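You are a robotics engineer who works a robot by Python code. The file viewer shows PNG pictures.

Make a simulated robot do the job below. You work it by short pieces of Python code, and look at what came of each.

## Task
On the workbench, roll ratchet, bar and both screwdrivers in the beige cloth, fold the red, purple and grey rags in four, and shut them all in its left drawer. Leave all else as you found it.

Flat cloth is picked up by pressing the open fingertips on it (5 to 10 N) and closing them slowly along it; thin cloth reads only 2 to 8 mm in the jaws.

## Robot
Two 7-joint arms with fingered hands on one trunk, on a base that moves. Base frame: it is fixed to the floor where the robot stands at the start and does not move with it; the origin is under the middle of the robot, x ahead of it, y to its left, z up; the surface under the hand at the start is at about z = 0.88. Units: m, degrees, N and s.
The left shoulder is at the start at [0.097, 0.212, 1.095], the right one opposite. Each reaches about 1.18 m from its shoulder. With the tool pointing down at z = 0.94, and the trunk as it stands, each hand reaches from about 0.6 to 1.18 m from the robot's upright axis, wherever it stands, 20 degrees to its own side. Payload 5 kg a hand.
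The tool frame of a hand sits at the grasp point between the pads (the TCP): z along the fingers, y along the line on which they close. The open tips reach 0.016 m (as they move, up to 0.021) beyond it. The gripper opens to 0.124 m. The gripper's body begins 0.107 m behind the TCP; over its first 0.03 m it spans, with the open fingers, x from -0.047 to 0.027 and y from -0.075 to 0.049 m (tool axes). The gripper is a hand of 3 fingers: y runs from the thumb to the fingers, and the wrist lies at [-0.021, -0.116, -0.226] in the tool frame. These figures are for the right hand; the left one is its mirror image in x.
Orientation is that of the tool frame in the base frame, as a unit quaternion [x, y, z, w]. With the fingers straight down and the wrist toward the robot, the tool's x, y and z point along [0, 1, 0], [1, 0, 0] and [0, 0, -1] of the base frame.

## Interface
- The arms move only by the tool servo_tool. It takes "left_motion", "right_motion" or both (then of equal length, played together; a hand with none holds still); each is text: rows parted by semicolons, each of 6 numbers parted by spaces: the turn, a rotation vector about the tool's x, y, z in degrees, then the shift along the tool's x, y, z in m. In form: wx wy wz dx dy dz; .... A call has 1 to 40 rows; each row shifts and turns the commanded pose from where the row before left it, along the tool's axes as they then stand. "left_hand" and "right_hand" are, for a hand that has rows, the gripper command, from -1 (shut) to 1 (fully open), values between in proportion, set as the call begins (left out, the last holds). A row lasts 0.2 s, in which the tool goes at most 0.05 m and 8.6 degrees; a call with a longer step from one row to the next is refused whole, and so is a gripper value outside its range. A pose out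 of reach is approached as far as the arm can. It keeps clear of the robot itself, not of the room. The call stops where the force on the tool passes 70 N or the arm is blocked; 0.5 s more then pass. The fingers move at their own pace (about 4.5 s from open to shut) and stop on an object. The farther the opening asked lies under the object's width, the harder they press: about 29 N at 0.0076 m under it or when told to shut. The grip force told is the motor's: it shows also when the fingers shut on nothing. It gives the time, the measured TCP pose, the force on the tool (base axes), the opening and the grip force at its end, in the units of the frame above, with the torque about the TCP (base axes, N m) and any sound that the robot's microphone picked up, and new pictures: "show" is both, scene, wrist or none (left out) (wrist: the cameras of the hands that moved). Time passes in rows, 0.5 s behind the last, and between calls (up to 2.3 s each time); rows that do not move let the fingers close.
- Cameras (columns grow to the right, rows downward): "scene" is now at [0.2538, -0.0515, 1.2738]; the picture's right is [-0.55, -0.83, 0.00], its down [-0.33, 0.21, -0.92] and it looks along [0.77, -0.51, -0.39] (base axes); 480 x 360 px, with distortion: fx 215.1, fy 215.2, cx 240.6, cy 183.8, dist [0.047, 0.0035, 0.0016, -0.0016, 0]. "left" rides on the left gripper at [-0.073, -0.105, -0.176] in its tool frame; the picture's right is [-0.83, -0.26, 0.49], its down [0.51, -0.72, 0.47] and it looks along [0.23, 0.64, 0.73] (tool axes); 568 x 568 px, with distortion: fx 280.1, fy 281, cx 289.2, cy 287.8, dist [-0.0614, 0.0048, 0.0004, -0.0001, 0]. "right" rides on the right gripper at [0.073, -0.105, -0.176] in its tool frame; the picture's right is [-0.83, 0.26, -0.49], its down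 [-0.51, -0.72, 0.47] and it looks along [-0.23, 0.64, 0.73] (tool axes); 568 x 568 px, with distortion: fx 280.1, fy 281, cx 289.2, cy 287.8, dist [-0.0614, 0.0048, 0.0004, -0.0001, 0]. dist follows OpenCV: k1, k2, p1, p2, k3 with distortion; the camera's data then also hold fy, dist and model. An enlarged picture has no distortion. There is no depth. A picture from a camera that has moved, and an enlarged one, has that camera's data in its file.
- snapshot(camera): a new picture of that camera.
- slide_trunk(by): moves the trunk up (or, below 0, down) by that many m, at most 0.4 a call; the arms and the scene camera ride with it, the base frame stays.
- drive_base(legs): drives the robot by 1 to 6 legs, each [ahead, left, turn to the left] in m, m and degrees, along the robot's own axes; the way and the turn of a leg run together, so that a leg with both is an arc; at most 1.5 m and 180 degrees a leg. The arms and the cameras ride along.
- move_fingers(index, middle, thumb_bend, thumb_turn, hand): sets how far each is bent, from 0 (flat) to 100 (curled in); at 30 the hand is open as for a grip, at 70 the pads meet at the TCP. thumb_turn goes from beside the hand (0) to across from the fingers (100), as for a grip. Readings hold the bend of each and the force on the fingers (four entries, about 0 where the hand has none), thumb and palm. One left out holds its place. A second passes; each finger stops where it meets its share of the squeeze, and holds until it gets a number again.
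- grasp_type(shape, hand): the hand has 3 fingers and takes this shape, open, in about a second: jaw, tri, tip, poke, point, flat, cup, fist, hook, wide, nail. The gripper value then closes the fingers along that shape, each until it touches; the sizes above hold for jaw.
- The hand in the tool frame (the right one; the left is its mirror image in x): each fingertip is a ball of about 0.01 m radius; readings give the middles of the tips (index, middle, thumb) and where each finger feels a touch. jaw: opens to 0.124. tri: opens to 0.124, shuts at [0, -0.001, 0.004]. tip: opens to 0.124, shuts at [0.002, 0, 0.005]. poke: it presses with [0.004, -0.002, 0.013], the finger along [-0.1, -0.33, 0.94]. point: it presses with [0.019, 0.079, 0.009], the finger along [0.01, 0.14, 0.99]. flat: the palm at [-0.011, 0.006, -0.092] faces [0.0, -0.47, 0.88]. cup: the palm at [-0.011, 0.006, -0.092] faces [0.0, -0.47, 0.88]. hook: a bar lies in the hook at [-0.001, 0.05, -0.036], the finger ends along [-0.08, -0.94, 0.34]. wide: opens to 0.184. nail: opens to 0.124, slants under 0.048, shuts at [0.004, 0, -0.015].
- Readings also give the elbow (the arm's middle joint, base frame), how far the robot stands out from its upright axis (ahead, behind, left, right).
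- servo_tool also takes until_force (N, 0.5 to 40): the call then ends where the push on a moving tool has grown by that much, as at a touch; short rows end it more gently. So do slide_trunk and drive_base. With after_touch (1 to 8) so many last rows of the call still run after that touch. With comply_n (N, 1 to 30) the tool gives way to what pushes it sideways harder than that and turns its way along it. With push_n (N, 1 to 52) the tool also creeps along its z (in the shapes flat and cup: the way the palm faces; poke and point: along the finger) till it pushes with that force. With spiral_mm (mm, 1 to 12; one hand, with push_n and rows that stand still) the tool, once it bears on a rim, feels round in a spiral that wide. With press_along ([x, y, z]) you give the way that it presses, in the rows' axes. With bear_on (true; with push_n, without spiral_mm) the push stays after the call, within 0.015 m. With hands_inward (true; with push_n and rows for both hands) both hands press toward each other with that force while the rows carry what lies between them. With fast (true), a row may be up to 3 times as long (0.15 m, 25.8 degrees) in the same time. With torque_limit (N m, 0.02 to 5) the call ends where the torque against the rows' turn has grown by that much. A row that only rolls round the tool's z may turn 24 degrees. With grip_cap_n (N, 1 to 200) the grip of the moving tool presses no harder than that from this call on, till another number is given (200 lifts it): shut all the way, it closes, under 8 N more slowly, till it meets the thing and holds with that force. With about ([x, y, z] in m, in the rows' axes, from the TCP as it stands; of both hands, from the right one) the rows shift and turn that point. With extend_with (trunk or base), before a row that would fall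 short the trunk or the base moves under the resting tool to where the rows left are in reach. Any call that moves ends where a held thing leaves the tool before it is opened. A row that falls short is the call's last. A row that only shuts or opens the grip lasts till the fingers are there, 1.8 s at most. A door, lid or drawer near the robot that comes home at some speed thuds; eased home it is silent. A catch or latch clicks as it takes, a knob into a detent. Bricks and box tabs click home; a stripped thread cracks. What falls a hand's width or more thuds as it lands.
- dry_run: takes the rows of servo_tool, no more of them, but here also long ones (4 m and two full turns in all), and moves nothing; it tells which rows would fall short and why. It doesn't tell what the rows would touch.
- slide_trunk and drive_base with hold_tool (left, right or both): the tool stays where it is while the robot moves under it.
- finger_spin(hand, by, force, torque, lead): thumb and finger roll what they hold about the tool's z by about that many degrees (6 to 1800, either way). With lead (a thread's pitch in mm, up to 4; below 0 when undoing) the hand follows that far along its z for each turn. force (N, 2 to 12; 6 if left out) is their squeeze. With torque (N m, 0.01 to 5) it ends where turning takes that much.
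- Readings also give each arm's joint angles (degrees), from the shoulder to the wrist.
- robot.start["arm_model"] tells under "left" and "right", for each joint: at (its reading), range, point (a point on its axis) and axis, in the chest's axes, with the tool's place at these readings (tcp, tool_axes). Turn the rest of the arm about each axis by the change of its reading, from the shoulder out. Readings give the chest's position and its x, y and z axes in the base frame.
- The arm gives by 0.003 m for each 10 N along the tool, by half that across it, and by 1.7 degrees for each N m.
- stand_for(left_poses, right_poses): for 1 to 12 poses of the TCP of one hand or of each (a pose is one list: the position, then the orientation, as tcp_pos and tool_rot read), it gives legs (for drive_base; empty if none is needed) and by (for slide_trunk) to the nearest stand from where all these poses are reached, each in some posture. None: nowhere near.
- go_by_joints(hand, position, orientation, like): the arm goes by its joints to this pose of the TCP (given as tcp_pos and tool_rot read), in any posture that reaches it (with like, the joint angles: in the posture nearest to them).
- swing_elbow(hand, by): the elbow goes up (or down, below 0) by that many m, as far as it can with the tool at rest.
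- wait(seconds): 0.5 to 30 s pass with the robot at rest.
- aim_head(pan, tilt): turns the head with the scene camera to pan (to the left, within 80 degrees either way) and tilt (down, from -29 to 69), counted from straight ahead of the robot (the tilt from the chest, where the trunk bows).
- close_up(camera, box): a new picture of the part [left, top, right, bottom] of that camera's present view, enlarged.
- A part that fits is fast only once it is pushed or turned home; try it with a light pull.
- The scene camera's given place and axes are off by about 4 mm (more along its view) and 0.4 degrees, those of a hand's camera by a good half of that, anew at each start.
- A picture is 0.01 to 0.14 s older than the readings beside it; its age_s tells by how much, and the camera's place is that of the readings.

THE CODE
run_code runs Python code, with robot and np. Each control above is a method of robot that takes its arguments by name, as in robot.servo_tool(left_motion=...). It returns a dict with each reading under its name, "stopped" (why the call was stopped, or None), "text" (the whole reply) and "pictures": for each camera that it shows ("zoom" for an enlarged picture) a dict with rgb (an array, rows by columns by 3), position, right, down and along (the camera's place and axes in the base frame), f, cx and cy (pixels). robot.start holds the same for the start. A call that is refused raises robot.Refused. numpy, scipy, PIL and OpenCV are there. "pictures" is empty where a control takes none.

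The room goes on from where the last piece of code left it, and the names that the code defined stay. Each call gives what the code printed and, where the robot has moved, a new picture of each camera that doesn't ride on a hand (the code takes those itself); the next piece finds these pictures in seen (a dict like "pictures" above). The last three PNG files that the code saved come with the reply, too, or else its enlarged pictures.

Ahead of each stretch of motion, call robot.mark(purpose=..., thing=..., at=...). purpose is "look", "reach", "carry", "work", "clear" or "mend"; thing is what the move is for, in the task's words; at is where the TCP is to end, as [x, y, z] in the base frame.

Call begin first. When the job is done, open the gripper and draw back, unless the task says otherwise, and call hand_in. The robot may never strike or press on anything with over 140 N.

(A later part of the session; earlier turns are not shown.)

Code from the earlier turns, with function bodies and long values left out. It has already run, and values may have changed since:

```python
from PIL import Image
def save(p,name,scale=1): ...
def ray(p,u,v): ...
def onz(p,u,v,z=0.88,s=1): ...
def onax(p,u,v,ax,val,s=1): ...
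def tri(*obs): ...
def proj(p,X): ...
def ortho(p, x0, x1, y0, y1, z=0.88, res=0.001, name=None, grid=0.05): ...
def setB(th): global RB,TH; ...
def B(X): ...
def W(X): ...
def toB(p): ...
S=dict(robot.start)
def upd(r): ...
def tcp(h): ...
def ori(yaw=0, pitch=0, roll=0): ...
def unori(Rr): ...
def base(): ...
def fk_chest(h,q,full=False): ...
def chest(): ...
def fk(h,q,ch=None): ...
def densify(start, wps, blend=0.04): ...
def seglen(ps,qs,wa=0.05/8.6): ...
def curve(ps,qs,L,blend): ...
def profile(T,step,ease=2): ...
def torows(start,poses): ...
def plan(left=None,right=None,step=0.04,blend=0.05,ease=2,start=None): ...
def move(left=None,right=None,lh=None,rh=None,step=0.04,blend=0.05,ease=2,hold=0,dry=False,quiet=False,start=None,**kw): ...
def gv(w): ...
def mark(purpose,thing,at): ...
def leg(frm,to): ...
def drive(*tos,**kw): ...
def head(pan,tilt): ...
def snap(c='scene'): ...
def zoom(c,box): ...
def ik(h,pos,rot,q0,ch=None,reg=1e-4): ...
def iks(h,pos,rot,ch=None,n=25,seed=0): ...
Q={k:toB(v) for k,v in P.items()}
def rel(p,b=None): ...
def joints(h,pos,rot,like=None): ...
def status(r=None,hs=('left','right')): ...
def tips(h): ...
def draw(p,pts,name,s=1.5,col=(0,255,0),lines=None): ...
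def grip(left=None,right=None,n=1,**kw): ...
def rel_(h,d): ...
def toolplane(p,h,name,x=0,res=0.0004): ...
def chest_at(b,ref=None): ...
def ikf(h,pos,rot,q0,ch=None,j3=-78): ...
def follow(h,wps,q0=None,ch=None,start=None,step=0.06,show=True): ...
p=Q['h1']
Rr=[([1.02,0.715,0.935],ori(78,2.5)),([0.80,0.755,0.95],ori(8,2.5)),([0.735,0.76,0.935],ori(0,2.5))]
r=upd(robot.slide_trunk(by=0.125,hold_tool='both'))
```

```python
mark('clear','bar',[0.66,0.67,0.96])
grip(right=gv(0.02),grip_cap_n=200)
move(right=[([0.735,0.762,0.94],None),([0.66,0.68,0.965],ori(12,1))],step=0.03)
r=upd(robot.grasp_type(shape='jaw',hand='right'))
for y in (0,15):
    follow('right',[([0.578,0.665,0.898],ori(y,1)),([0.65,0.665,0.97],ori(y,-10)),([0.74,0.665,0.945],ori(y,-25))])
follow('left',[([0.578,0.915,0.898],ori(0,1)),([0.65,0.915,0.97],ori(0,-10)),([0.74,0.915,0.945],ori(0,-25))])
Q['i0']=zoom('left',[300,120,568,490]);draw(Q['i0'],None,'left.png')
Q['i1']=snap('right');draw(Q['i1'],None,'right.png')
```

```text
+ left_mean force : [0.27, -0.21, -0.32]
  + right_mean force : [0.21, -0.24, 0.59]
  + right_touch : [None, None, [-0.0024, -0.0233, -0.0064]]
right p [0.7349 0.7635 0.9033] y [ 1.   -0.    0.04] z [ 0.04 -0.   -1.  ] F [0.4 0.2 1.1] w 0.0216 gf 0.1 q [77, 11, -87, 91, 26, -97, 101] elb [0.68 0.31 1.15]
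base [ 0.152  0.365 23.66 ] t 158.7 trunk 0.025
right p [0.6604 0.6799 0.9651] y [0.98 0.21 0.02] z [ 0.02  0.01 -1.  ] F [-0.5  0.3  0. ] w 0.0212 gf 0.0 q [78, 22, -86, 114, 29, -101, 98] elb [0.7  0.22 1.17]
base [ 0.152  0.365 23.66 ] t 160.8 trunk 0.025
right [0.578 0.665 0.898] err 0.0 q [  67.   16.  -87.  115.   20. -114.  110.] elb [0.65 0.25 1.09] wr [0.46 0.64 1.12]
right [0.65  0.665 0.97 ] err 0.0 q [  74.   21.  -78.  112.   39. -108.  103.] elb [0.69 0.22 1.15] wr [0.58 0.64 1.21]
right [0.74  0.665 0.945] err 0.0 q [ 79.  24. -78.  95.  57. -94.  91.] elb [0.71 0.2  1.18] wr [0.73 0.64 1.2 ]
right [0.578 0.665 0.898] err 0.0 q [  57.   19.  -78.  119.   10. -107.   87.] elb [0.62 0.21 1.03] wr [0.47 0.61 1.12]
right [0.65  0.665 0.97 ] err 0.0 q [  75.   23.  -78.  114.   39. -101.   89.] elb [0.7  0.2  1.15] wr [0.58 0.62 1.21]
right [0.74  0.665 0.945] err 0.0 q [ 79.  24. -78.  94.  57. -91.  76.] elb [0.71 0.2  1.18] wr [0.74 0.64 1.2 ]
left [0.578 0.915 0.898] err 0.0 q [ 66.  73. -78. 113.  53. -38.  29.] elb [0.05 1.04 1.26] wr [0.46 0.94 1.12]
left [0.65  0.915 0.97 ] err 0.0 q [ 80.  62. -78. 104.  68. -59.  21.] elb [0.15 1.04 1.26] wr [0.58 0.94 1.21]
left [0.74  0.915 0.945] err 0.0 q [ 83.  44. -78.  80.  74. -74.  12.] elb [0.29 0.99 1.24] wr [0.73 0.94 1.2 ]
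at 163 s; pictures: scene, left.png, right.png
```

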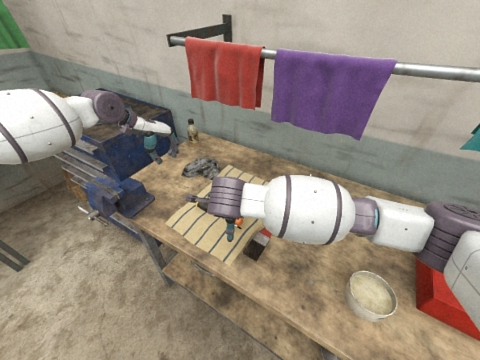

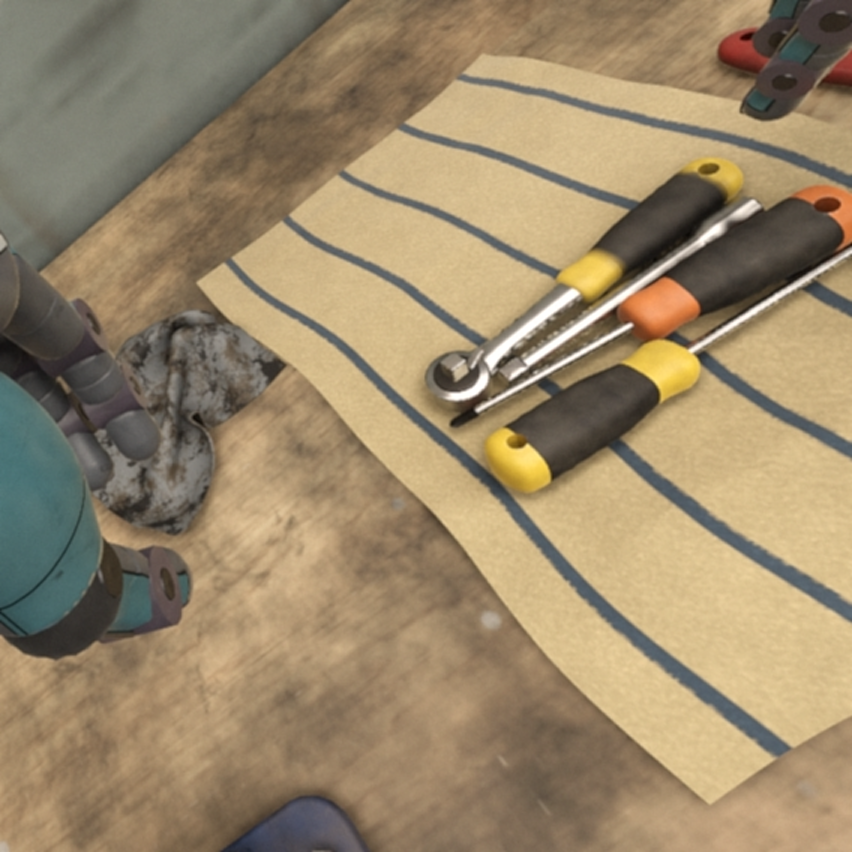

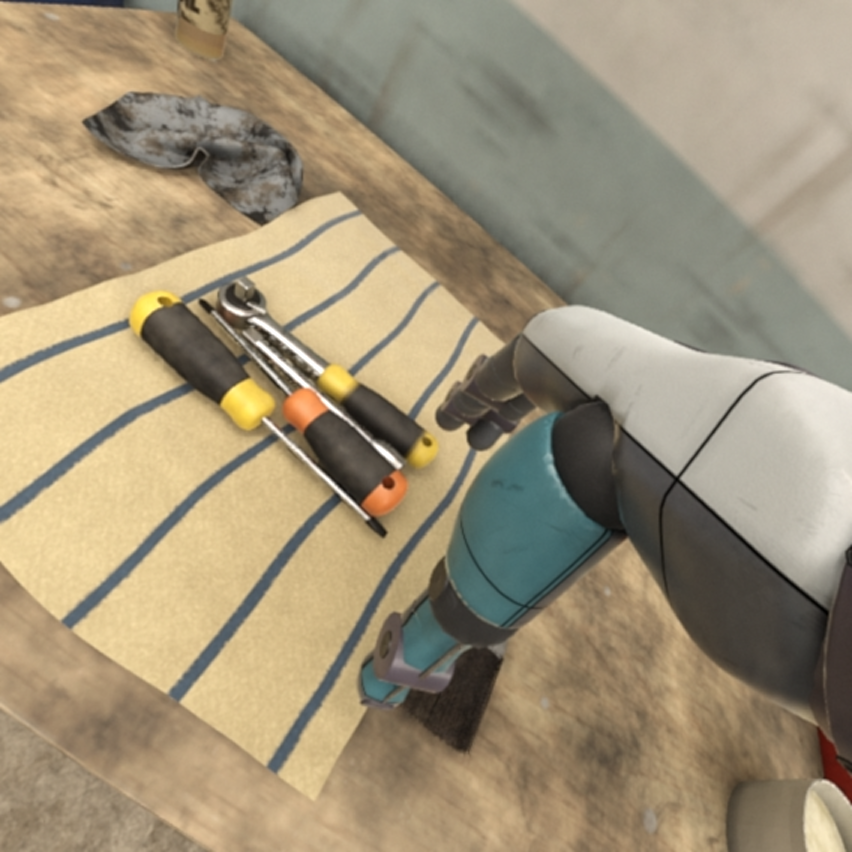

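```python
a=ortho(Q['i1'],0.5,1.0,0.58,1.0,z=0.884,res=0.0008,grid=0.05);b=ortho(Q['i0'],0.5,1.0,0.58,1.0,z=0.884,res=0.0008,grid=0.05)
Image.fromarray(np.hstack([a,b])).save('o1.png')
print(onz(Q['i1'],316,800,0.884,1.5),onz(Q['i1'],272,768,0.884,1.5),onz(Q['i1'],67,626,0.884,1.5),onz(Q['i0'],709,803,0.884,1.5),onz(Q['i0'],783,753,0.884,1.5))
mark('reach','beige cloth',[0.58,0.915,0.90])
move(left=[([0.66,0.97,1.02],ori(-6,2)),([0.585,0.915,0.92],ori(-3,2))],right=[([0.62,0.675,0.95],ori(9,2)),([0.578,0.672,0.92],ori(6,2))],lh=gv(0.04),rh=gv(0.04),step=0.03,hold=6)
Q['i2']=snap('left');draw(Q['i2'],tips('left')*[1,1,0]+[0,0,0.884],'left.png')
Q['i3']=snap('right');draw(Q['i3'],tips('right')*[1,1,0]+[0,0,0.884],'right.png')
print(tips('left'),tips('right'))
```

```text
[0.5438 0.6403 0.884 ] [0.5446 0.6674 0.884 ] [0.5422 0.7833 0.884 ] [0.5557 0.936  0.884 ] [0.5565 0.9031 0.884 ]
  + left_mean force : [0.34, -0.21, -0.26]
  + right_mean force : [0.01, 0.12, 0.18]
left p [0.5848 0.9152 0.9203] y [ 1.   -0.05  0.03] z [ 0.03  0.   -1.  ] F [ 0.2 -0.1 -0.2] w 0.041 gf 0.0 q [77, 73, -88, 113, 58, -36, 25] elb [0.06 1.04 1.28]
right p [0.5778 0.6708 0.9201] y [0.99 0.11 0.03] z [ 0.03  0.01 -1.  ] F [0.  0.2 0.2] w 0.0382 gf 0.1 q [73, 17, -91, 118, 24, -111, 109] elb [0.68 0.25 1.12]
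base [ 0.152  0.365 23.66 ] t 166.3 trunk 0.025
[[0.6145 0.9045 0.9168]
 [0.6152 0.9295 0.9163]
 [0.5534 0.9171 0.9161]] [[0.6067 0.6819 0.9162]
 [0.6103 0.6591 0.9157]
 [0.5468 0.6673 0.9151]]
at 166 s; pictures: scene, o1.png, left.png, right.png
```

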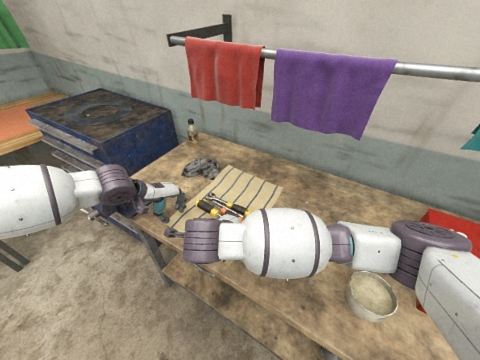

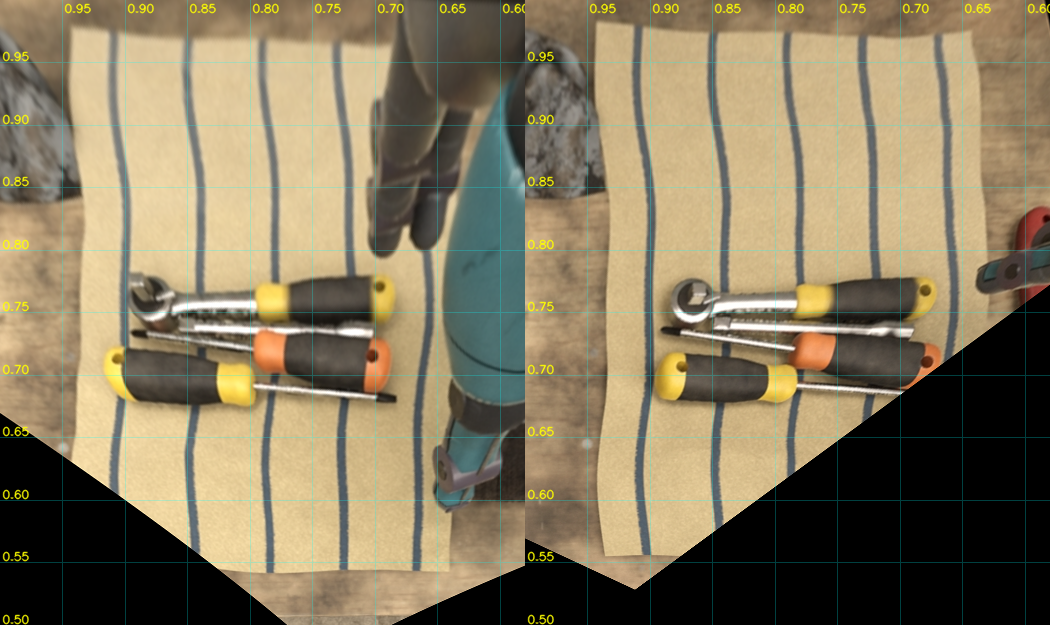

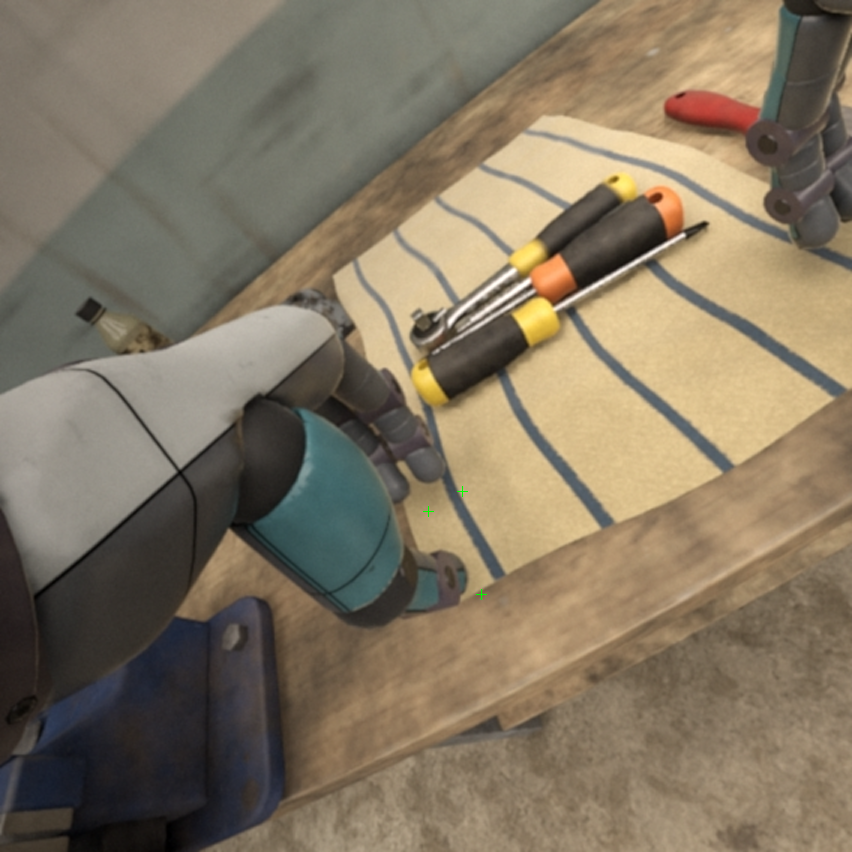

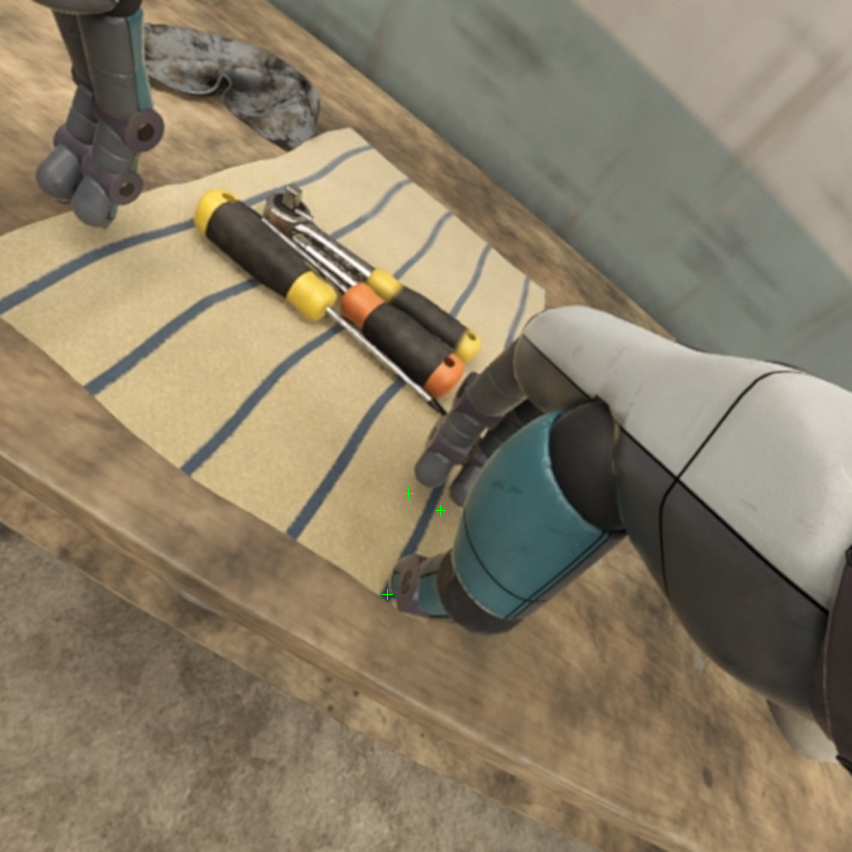

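```python
move(left=[([0.590,0.910,0.905],None),([0.590,0.910,0.897],None)],right=[([0.581,0.672,0.905],None),([0.581,0.672,0.897],None)],step=0.008,until_force=2.5)
def rowsW(h,d,n,hold=0):
    p,q=tcp(h);s=q.inv().apply(np.array(d,float)/n)
    return '; '.join([f'0 0 0 {s[0]:.5f} {s[1]:.5f} {s[2]:.5f}']*n+['0 0 0 0 0 0']*hold)
mark('work','beige cloth',[0.608,0.91,0.90])
r=upd(robot.servo_tool(left_motion='0 0 0 0 0 0; 0 0 0 0 0 0',right_motion='0 0 0 0 0 0; 0 0 0 0 0 0',push_n=6,bear_on=True));status(r)
r=upd(robot.servo_tool(left_motion=rowsW('left',[0.018,0,0],7,3),right_motion=rowsW('right',[0.018,0.002,0],7,3),left_hand=-1,right_hand=-1,push_n=6,grip_cap_n=200));status(r)
print(tips('left'),tips('right'))
Q['i4']=snap('left');draw(Q['i4'],None,'left.png')
Q['i5']=snap('right');draw(Q['i5'],None,'right.png')
```

```text
STOPPED: stopped in row 6 (left hand): the force on the tool changed by as much as was asked; the commanded pose now lies on the row's line, as far along as the tool got
  + stopped in row 6 (left hand) : the force on the tool changed by as much as was asked; the commanded pose now lies on the row's line, as far along as the tool got
left p [0.5908 0.9106 0.9003] y [ 1.   -0.06  0.03] z [ 0.03 -0.   -1.  ] F [ 0.6 -0.3  1.9] w 0.0407 gf 0.0 q [76, 72, -88, 112, 55, -35, 27] elb [0.07 1.04 1.27]
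right p [0.5809 0.6726 0.9006] y [0.99 0.11 0.03] z [ 0.03  0.01 -1.  ] F [0.2 0.4 0.2] w 0.0382 gf 0.1 q [72, 17, -92, 116, 22, -109, 109] elb [0.67 0.25 1.12]
base [ 0.152  0.365 23.66 ] t 168.2 trunk 0.026
  + left_mean force : [0.29, 0.05, 4.47]
  + left_still pressing with : 6
  + right_mean force : [0.13, -0.05, 4.14]
  + right_still pressing with : 6
left p [0.5901 0.9099 0.8994] y [ 1.   -0.06  0.03] z [ 0.03  0.   -1.  ] F [0.1 0.4 5.2] w 0.0428 gf 0.1 q [76, 72, -88, 112, 55, -35, 27] elb [0.07 1.04 1.27]
right p [0.5804 0.6729 0.8988] y [0.99 0.11 0.03] z [ 0.03  0.01 -1.  ] F [-0.3 -0.4  7.5] w 0.0385 gf 0.0 q [72, 17, -92, 116, 22, -108, 109] elb [0.67 0.25 1.11]
base [ 0.152  0.365 23.66 ] t 169.2 trunk 0.026
  + left_mean force : [-1.04, -0.64, 5.14]
  + right_mean force : [-0.59, 1.05, 5.06]
left p [0.6085 0.9093 0.9   ] y [ 1.   -0.05  0.03] z [ 0.03  0.   -1.  ] F [-0.8 -1.7  4.9] w 0.0 gf 29.3 q [76, 70, -87, 110, 56, -36, 26] elb [0.08 1.04 1.27]
right p [0.5983 0.6743 0.8993] y [0.99 0.11 0.03] z [ 0.03  0.01 -1.  ] F [-0.2  1.7  4.5] w 0.0 gf 28.8 q [72, 18, -91, 115, 22, -107, 108] elb [0.68 0.24 1.12]
base [ 0.152  0.365 23.66 ] t 171.7 trunk 0.026
[[0.6127 0.9001 0.8961]
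 [0.6115 0.9247 0.8958]
 [0.5967 0.9103 0.8956]] [[0.5978 0.6833 0.8951]
 [0.6042 0.6592 0.895 ]
 [0.5886 0.6724 0.8951]]
at 172 s; pictures: scene, left.png, right.png
```

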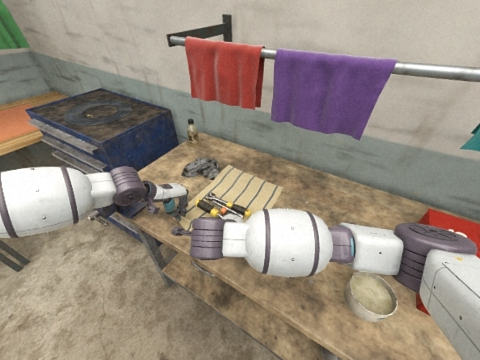

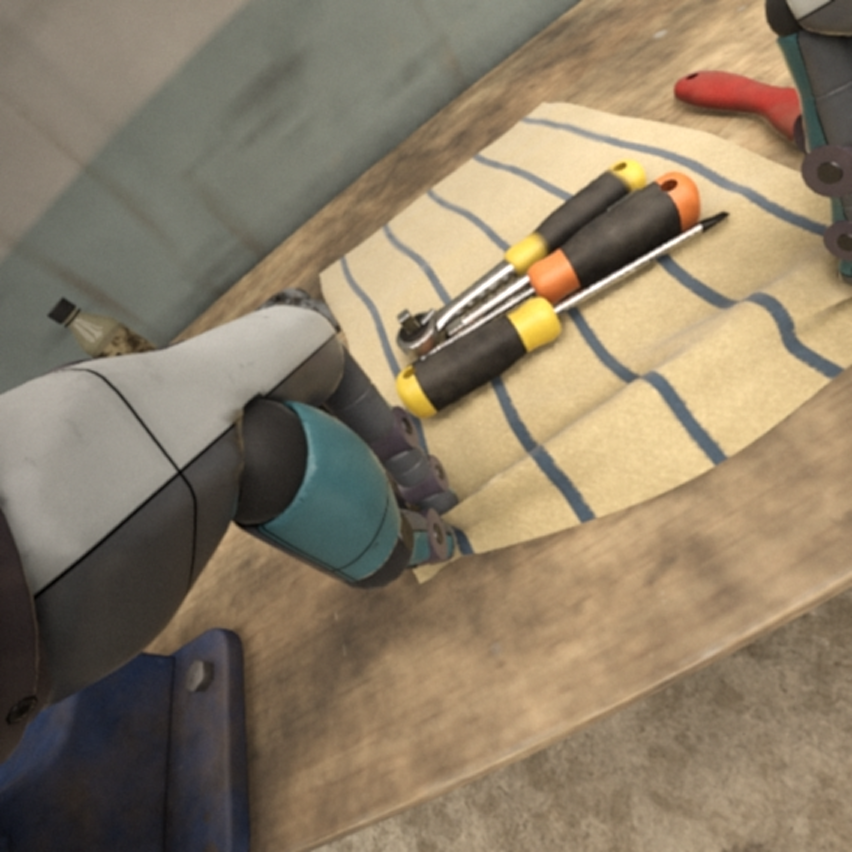

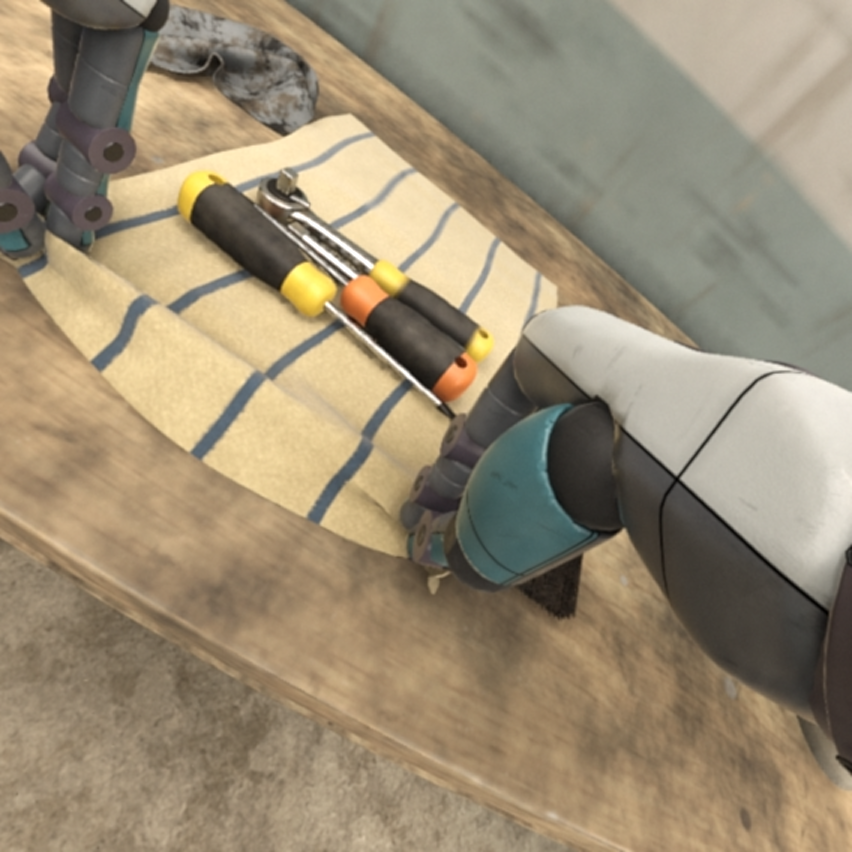

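```python
mark('work','beige cloth',[0.74,0.91,0.94])
move(left=[([0.625,0.912,0.945],ori(-2,-4)),([0.685,0.913,0.968],ori(0,-14)),([0.738,0.913,0.942],ori(0,-25))],
     right=[([0.618,0.672,0.945],ori(4,-4)),([0.683,0.670,0.970],ori(2,-14)),([0.738,0.670,0.942],ori(0,-25))],step=0.018)
Q['i6']=snap('left');draw(Q['i6'],None,'left.png')
Q['i7']=snap('right');draw(Q['i7'],None,'right.png')
Q['i8']=zoom('scene',[140,150,300,290]);save(Q['i8'],'z1.png',1.8)
```

```text
left p [0.7386 0.9126 0.9415] y [ 0.91 -0.   -0.42] z [-0.42 -0.01 -0.91] F [ 0.1 -3.7 -0.6] w 0.0 gf 29.0 q [88, 44, -87, 80, 79, -69, 13] elb [0.29 1.   1.27]
right p [0.7397 0.6701 0.9412] y [ 0.91 -0.   -0.42] z [-0.42  0.   -0.91] F [-0.1  3.4  0.3] w 0.0 gf 29.2 q [74, 22, -72, 94, 52, -98, 88] elb [0.7  0.21 1.15]
base [ 0.152  0.365 23.66 ] t 174.8 trunk 0.026
at 175 s; pictures: scene, left.png, right.png, z1.png
```

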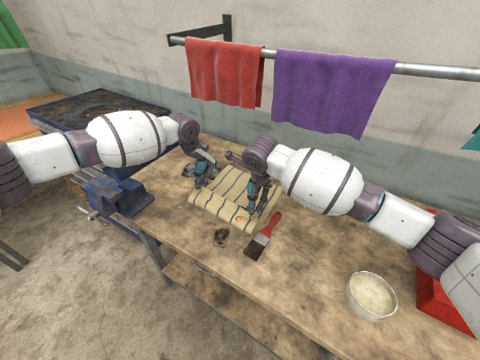

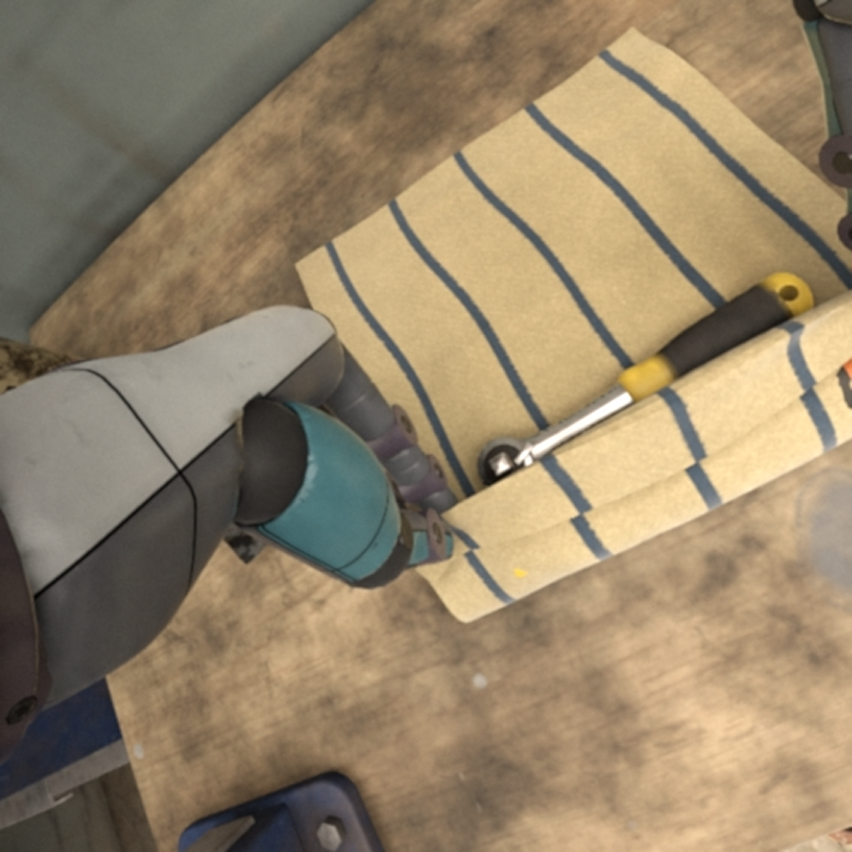

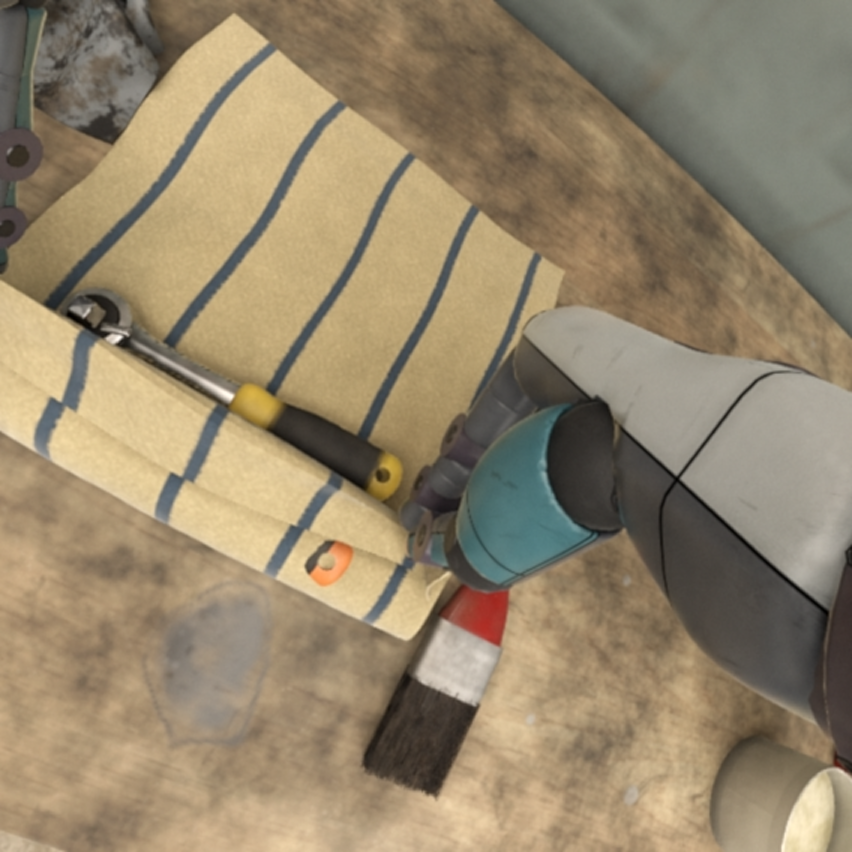

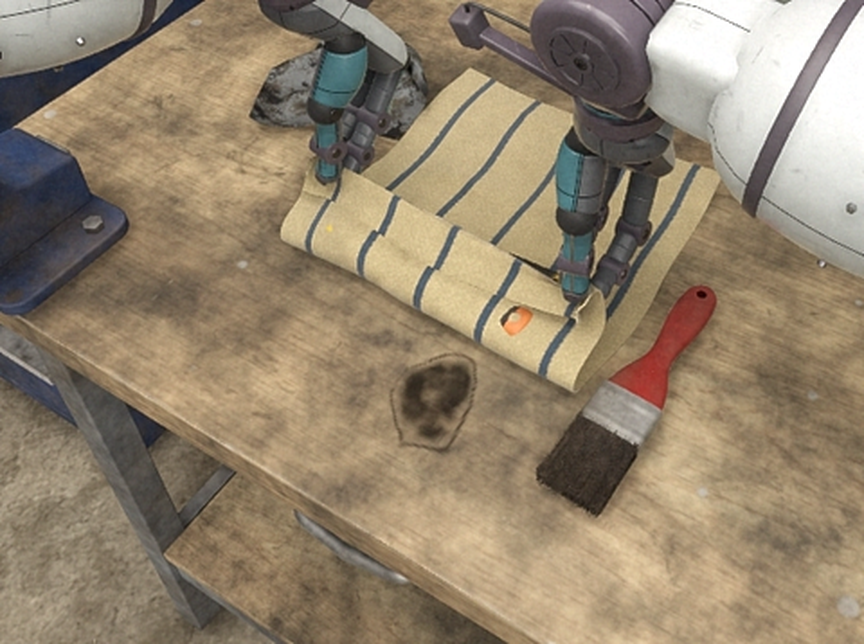

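```python
def two(pa,pb,*a,name='o1.png',**k):
    Image.fromarray(np.hstack([ortho(pa,*a,**k),ortho(pb,*a,**k)])).save(name)
print('fold',onz(Q['i7'],405,639,0.895,1.5),onz(Q['i6'],466,622,0.895,1.5),'ratchet',onz(Q['i7'],384,475,0.9,1.5),onz(Q['i6'],505,462,0.9,1.5),'far',onz(Q['i7'],564,271,0.884,1.5),onz(Q['i6'],296,264,0.884,1.5))
move(left=[([0.772,0.909,0.936],ori(0,-28))],right=[([0.772,0.673,0.936],ori(0,-28))],step=0.01)
Q['i9']=snap('left');draw(Q['i9'],None,'left.png')
Q['i10']=snap('right');draw(Q['i10'],None,'right.png')
two(Q['i9'],Q['i10'],0.6,1.05,0.58,1.0,z=0.90,res=0.0008,grid=0.05)
```

```text
fold [0.6738 0.6387 0.895 ] [0.6805 0.9375 0.895 ] ratchet [0.7519 0.6973 0.9   ] [0.7513 0.8708 0.9   ] far [0.9667 0.644  0.884 ] [0.9781 0.943  0.884 ]
left p [0.7711 0.9106 0.9344] y [ 0.88 -0.   -0.47] z [-0.47  0.   -0.88] F [-0.1 -0.8 -0.7] w 0.0 gf 29.4 q [89, 38, -88, 71, 80, -72, 10] elb [0.34 0.97 1.27]
right p [0.7707 0.6727 0.9344] y [ 0.89 -0.   -0.46] z [-0.46 -0.01 -0.89] F [-0.5  0.9  0.4] w 0.0 gf 29.4 q [75, 21, -71, 88, 55, -96, 83] elb [0.7  0.22 1.15]
base [ 0.152  0.365 23.66 ] t 176.5 trunk 0.026
at 177 s; pictures: scene, left.png, right.png, o1.png
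```

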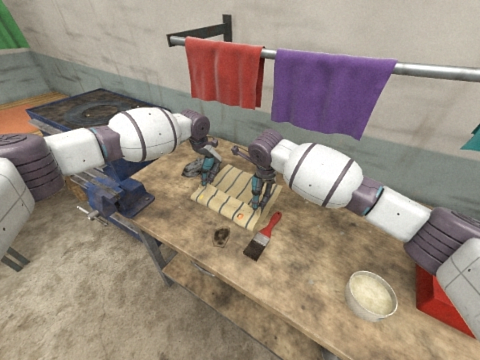

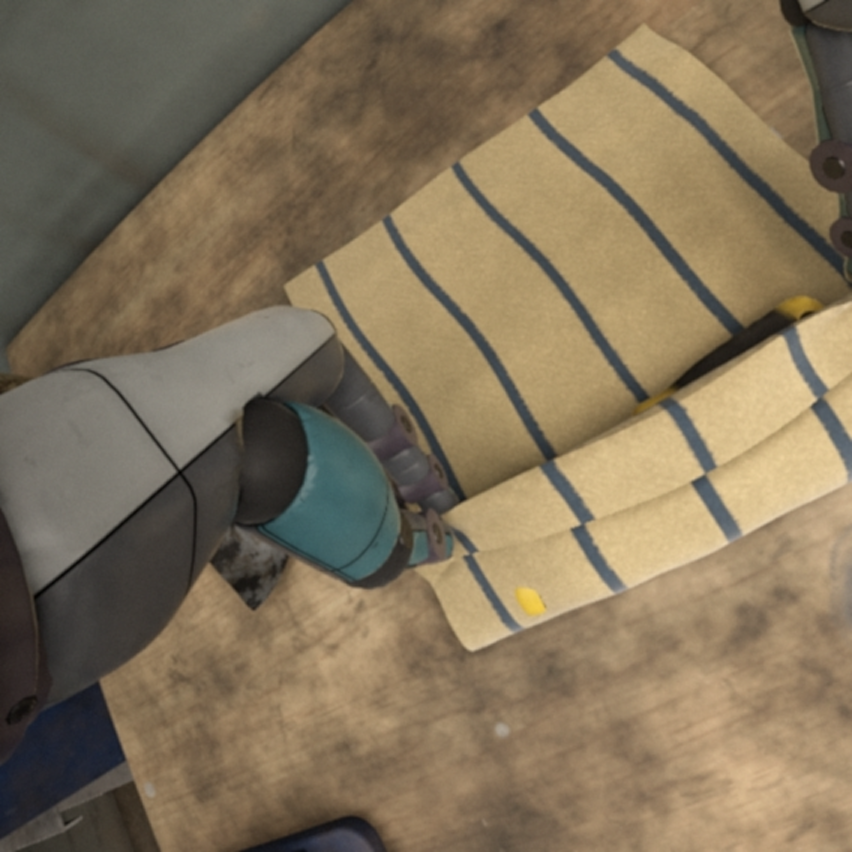

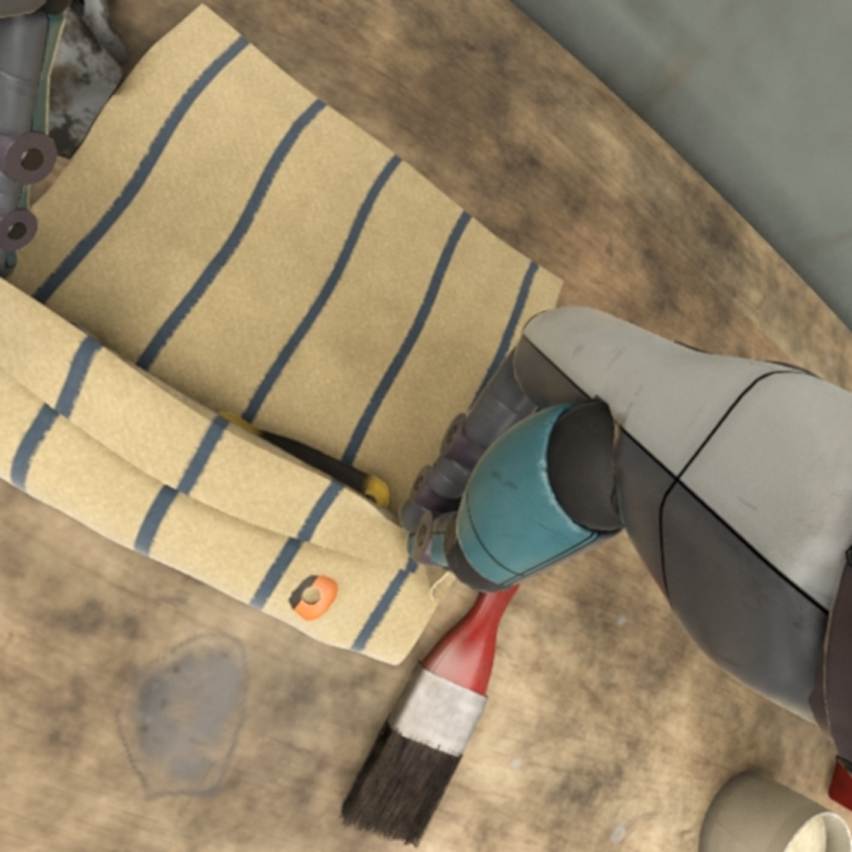

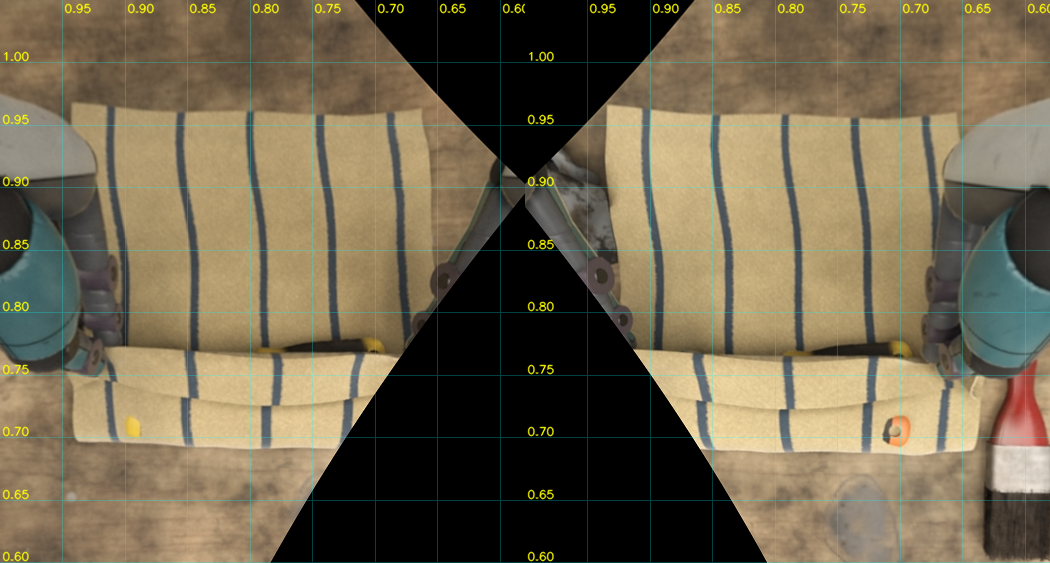

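```python
mark('work','beige cloth',[0.80,0.905,0.93])
move(left=[([0.798,0.905,0.930],ori(0,-12))],right=[([0.798,0.677,0.930],ori(0,-12))],lh=gv(0.045),rh=gv(0.045),step=0.006,ease=0,hold=1)
Q['j0']=snap('left');draw(Q['j0'],None,'left.png')
Q['j1']=snap('right');draw(Q['j1'],None,'right.png')
Q['j2']=zoom('scene',[170,160,300,260]);save(Q['j2'],'z1.png',1.8)
print(tips('left'),tips('right'))
```

```text
left p [0.7978 0.9064 0.9303] y [ 0.98  0.   -0.21] z [-0.21  0.   -0.98] F [ 0.5 -0.2 -0.6] w 0.0446 gf 0.0 q [86, 43, -85, 79, 73, -57, 15] elb [0.3  0.99 1.25]
right p [0.7981 0.6776 0.9302] y [ 0.98 -0.   -0.21] z [-0.21 -0.   -0.98] F [-0.1  0.2  0. ] w 0.0432 gf 0.0 q [77, 22, -76, 92, 41, -94, 89] elb [0.7  0.22 1.16]
base [ 0.152  0.365 23.66 ] t 180.0 trunk 0.026
[[0.8285 0.8987 0.9181]
 [0.8278 0.9222 0.9183]
 [0.7648 0.9062 0.9333]] [[0.8287 0.6855 0.9179]
 [0.8287 0.6614 0.9181]
 [0.7637 0.6769 0.9333]]
at 180 s; pictures: scene, left.png, right.png, z1.png
```

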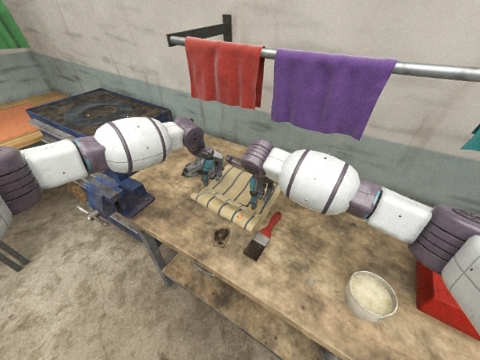

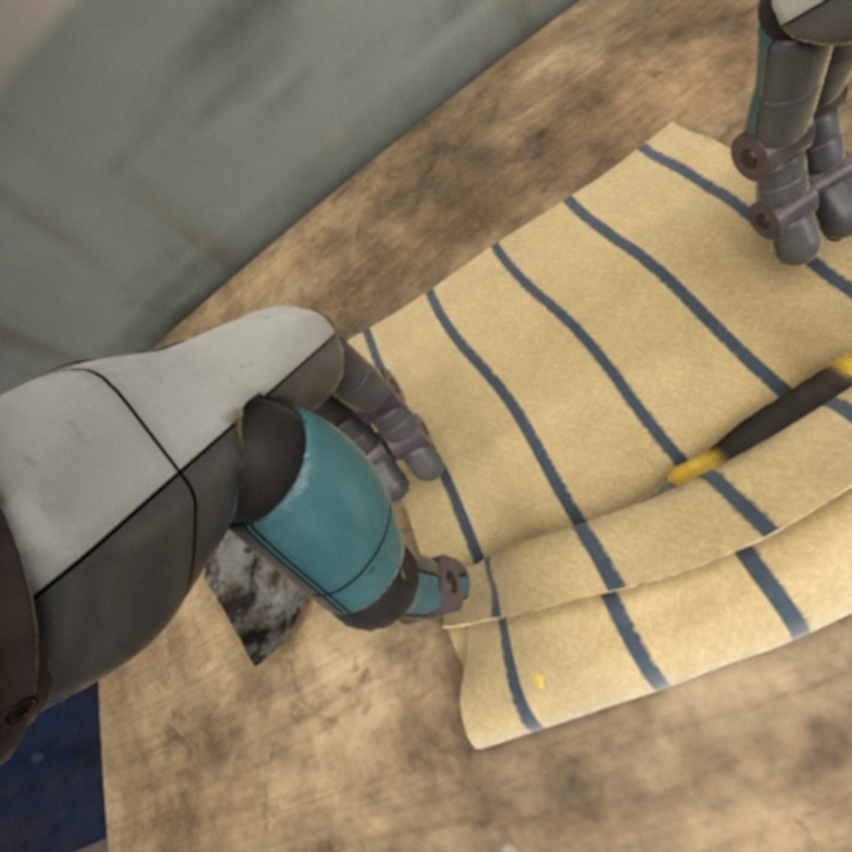

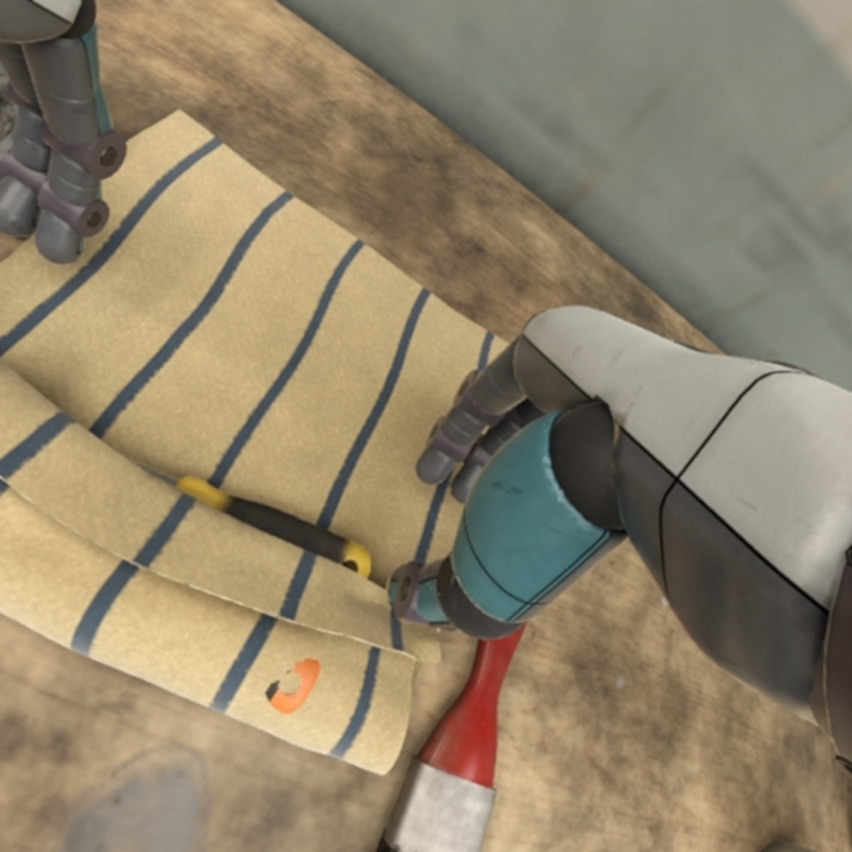

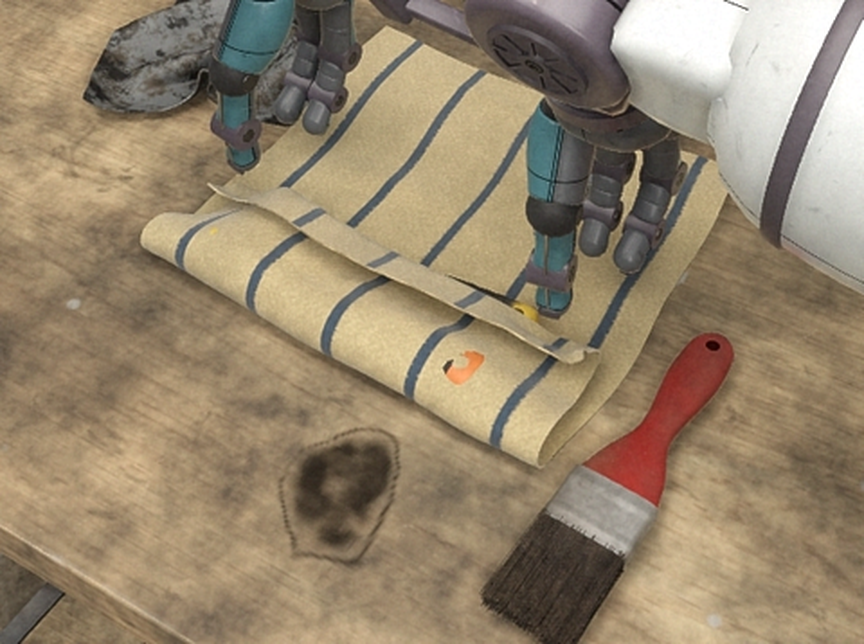

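```python
print(tri((Q['j0'],617,589,1.5),(Q['j2'],303,223,1.8)))
print(tri((Q['j0'],763,538,1.5),(Q['j1'],145,565,1.5),(Q['j2'],371,266,1.8)))
print(tri((Q['j1'],287,618,1.5),(Q['j2'],459,304,1.8)))
print('top of orange',tri((Q['j1'],290,686,1.5),(Q['j2'],461,365,1.8)),'yellow',tri((Q['j0'],540,680,1.5),(Q['j2'],214,232,1.8)))
print('hem fold',tri((Q['j0'],707,474,1.5),(Q['j1'],188,500,1.5)))
print('far corners',onz(Q['j1'],180,110,0.884,1.5),onz(Q['j0'],672,123,0.884,1.5))
print('near fold',onz(Q['j1'],385,773,0.893,1.5),onz(Q['j0'],478,749,0.893,1.5))
```

```text
(array([0.7371, 0.8381, 0.9329]), [0.0054, 0.0054])
(array([0.7289, 0.7817, 0.9319]), [0.0044, 0.0028, 0.0049])
(array([0.7322, 0.721 , 0.9333]), [0.0029, 0.0029])
top of orange (array([0.7078, 0.7043, 0.9155]), [0.0026, 0.0026]) yellow (array([0.715 , 0.888 , 0.9193]), [0.0032, 0.0032])
hem fold (array([0.7581, 0.7841, 0.9122]), [0.0018, 0.0018])
far corners [0.9798 0.9462 0.884 ] [0.9765 0.6519 0.884 ]
near fold [0.6831 0.6395 0.893 ] [0.6927 0.9424 0.893 ]
at 180 s; pictures: none, as the robot has not moved
```

```python
def at_tip(h,i,pos,rot,tipv=None):
    t=np.array(S[h+'_fingertips'][i] if tipv is None else tipv); return (np.array(pos,float)-rot.apply(t),rot)
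o=ori(-25,10)
L=[at_tip('left',2,[0.755,0.89,0.962],ori(-8,-2)),at_tip('left',2,[0.70,0.80,0.962],o),at_tip('left',2,[0.706,0.795,0.927],o),at_tip('left',2,[0.775,0.793,0.928],o),at_tip('left',2,[0.797,0.793,0.908],o)]
Rr=[([0.83,0.675,0.945],ori(6,-6)),([0.93,0.672,0.935],ori(18,1)),([0.945,0.68,0.925],ori(18,1)),([0.945,0.68,0.925],ori(18,1)),([0.945,0.68,0.925],ori(18,1))]
move(left=L,right=Rr,dry=True)
mark('work','beige cloth',L[-1][0])
move(left=L,right=Rr,rh=gv(0.032),step=0.018,blend=0.015)
Q['j3']=snap('left');draw(Q['j3'],None,'left.png')
Q['j4']=snap('right');draw(Q['j4'],tips('right')*[1,1,0]+[0,0,0.884],'right.png')
Q['j5']=zoom('scene',[170,160,300,260]);save(Q['j5'],'z1.png',1.8)
```

```text
11 rows: every row is in reach
left fingertips at the last pose, as now bent (base frame): [[1.015, 0.52, 0.919], [1.03, 0.538, 0.919], [0.971, 0.567, 0.908]]
right fingertips at the last pose, as now bent (base frame): [[1.117, 0.431, 0.921], [1.119, 0.407, 0.921], [1.052, 0.419, 0.921]]
left p [0.8253 0.7791 0.9183] y [ 0.89 -0.41  0.17] z [ 0.16 -0.07 -0.98] F [ 0.4 -0.2 -0.2] w 0.0446 gf 0.1 q [79, 44, -84, 88, 79, -33, -7] elb [0.28 0.99 1.21]
right p [0.9451 0.6805 0.9255] y [0.95 0.31 0.02] z [ 0.02  0.   -1.  ] F [-0.1 -0.1  0.4] w 0.0302 gf 0.1 q [80, 24, -80, 80, 35, -70, 67] elb [0.71 0.2  1.19]
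base [ 0.152  0.365 23.66 ] t 184.7 trunk 0.026
at 185 s; pictures: scene, left.png, right.png, z1.png
```

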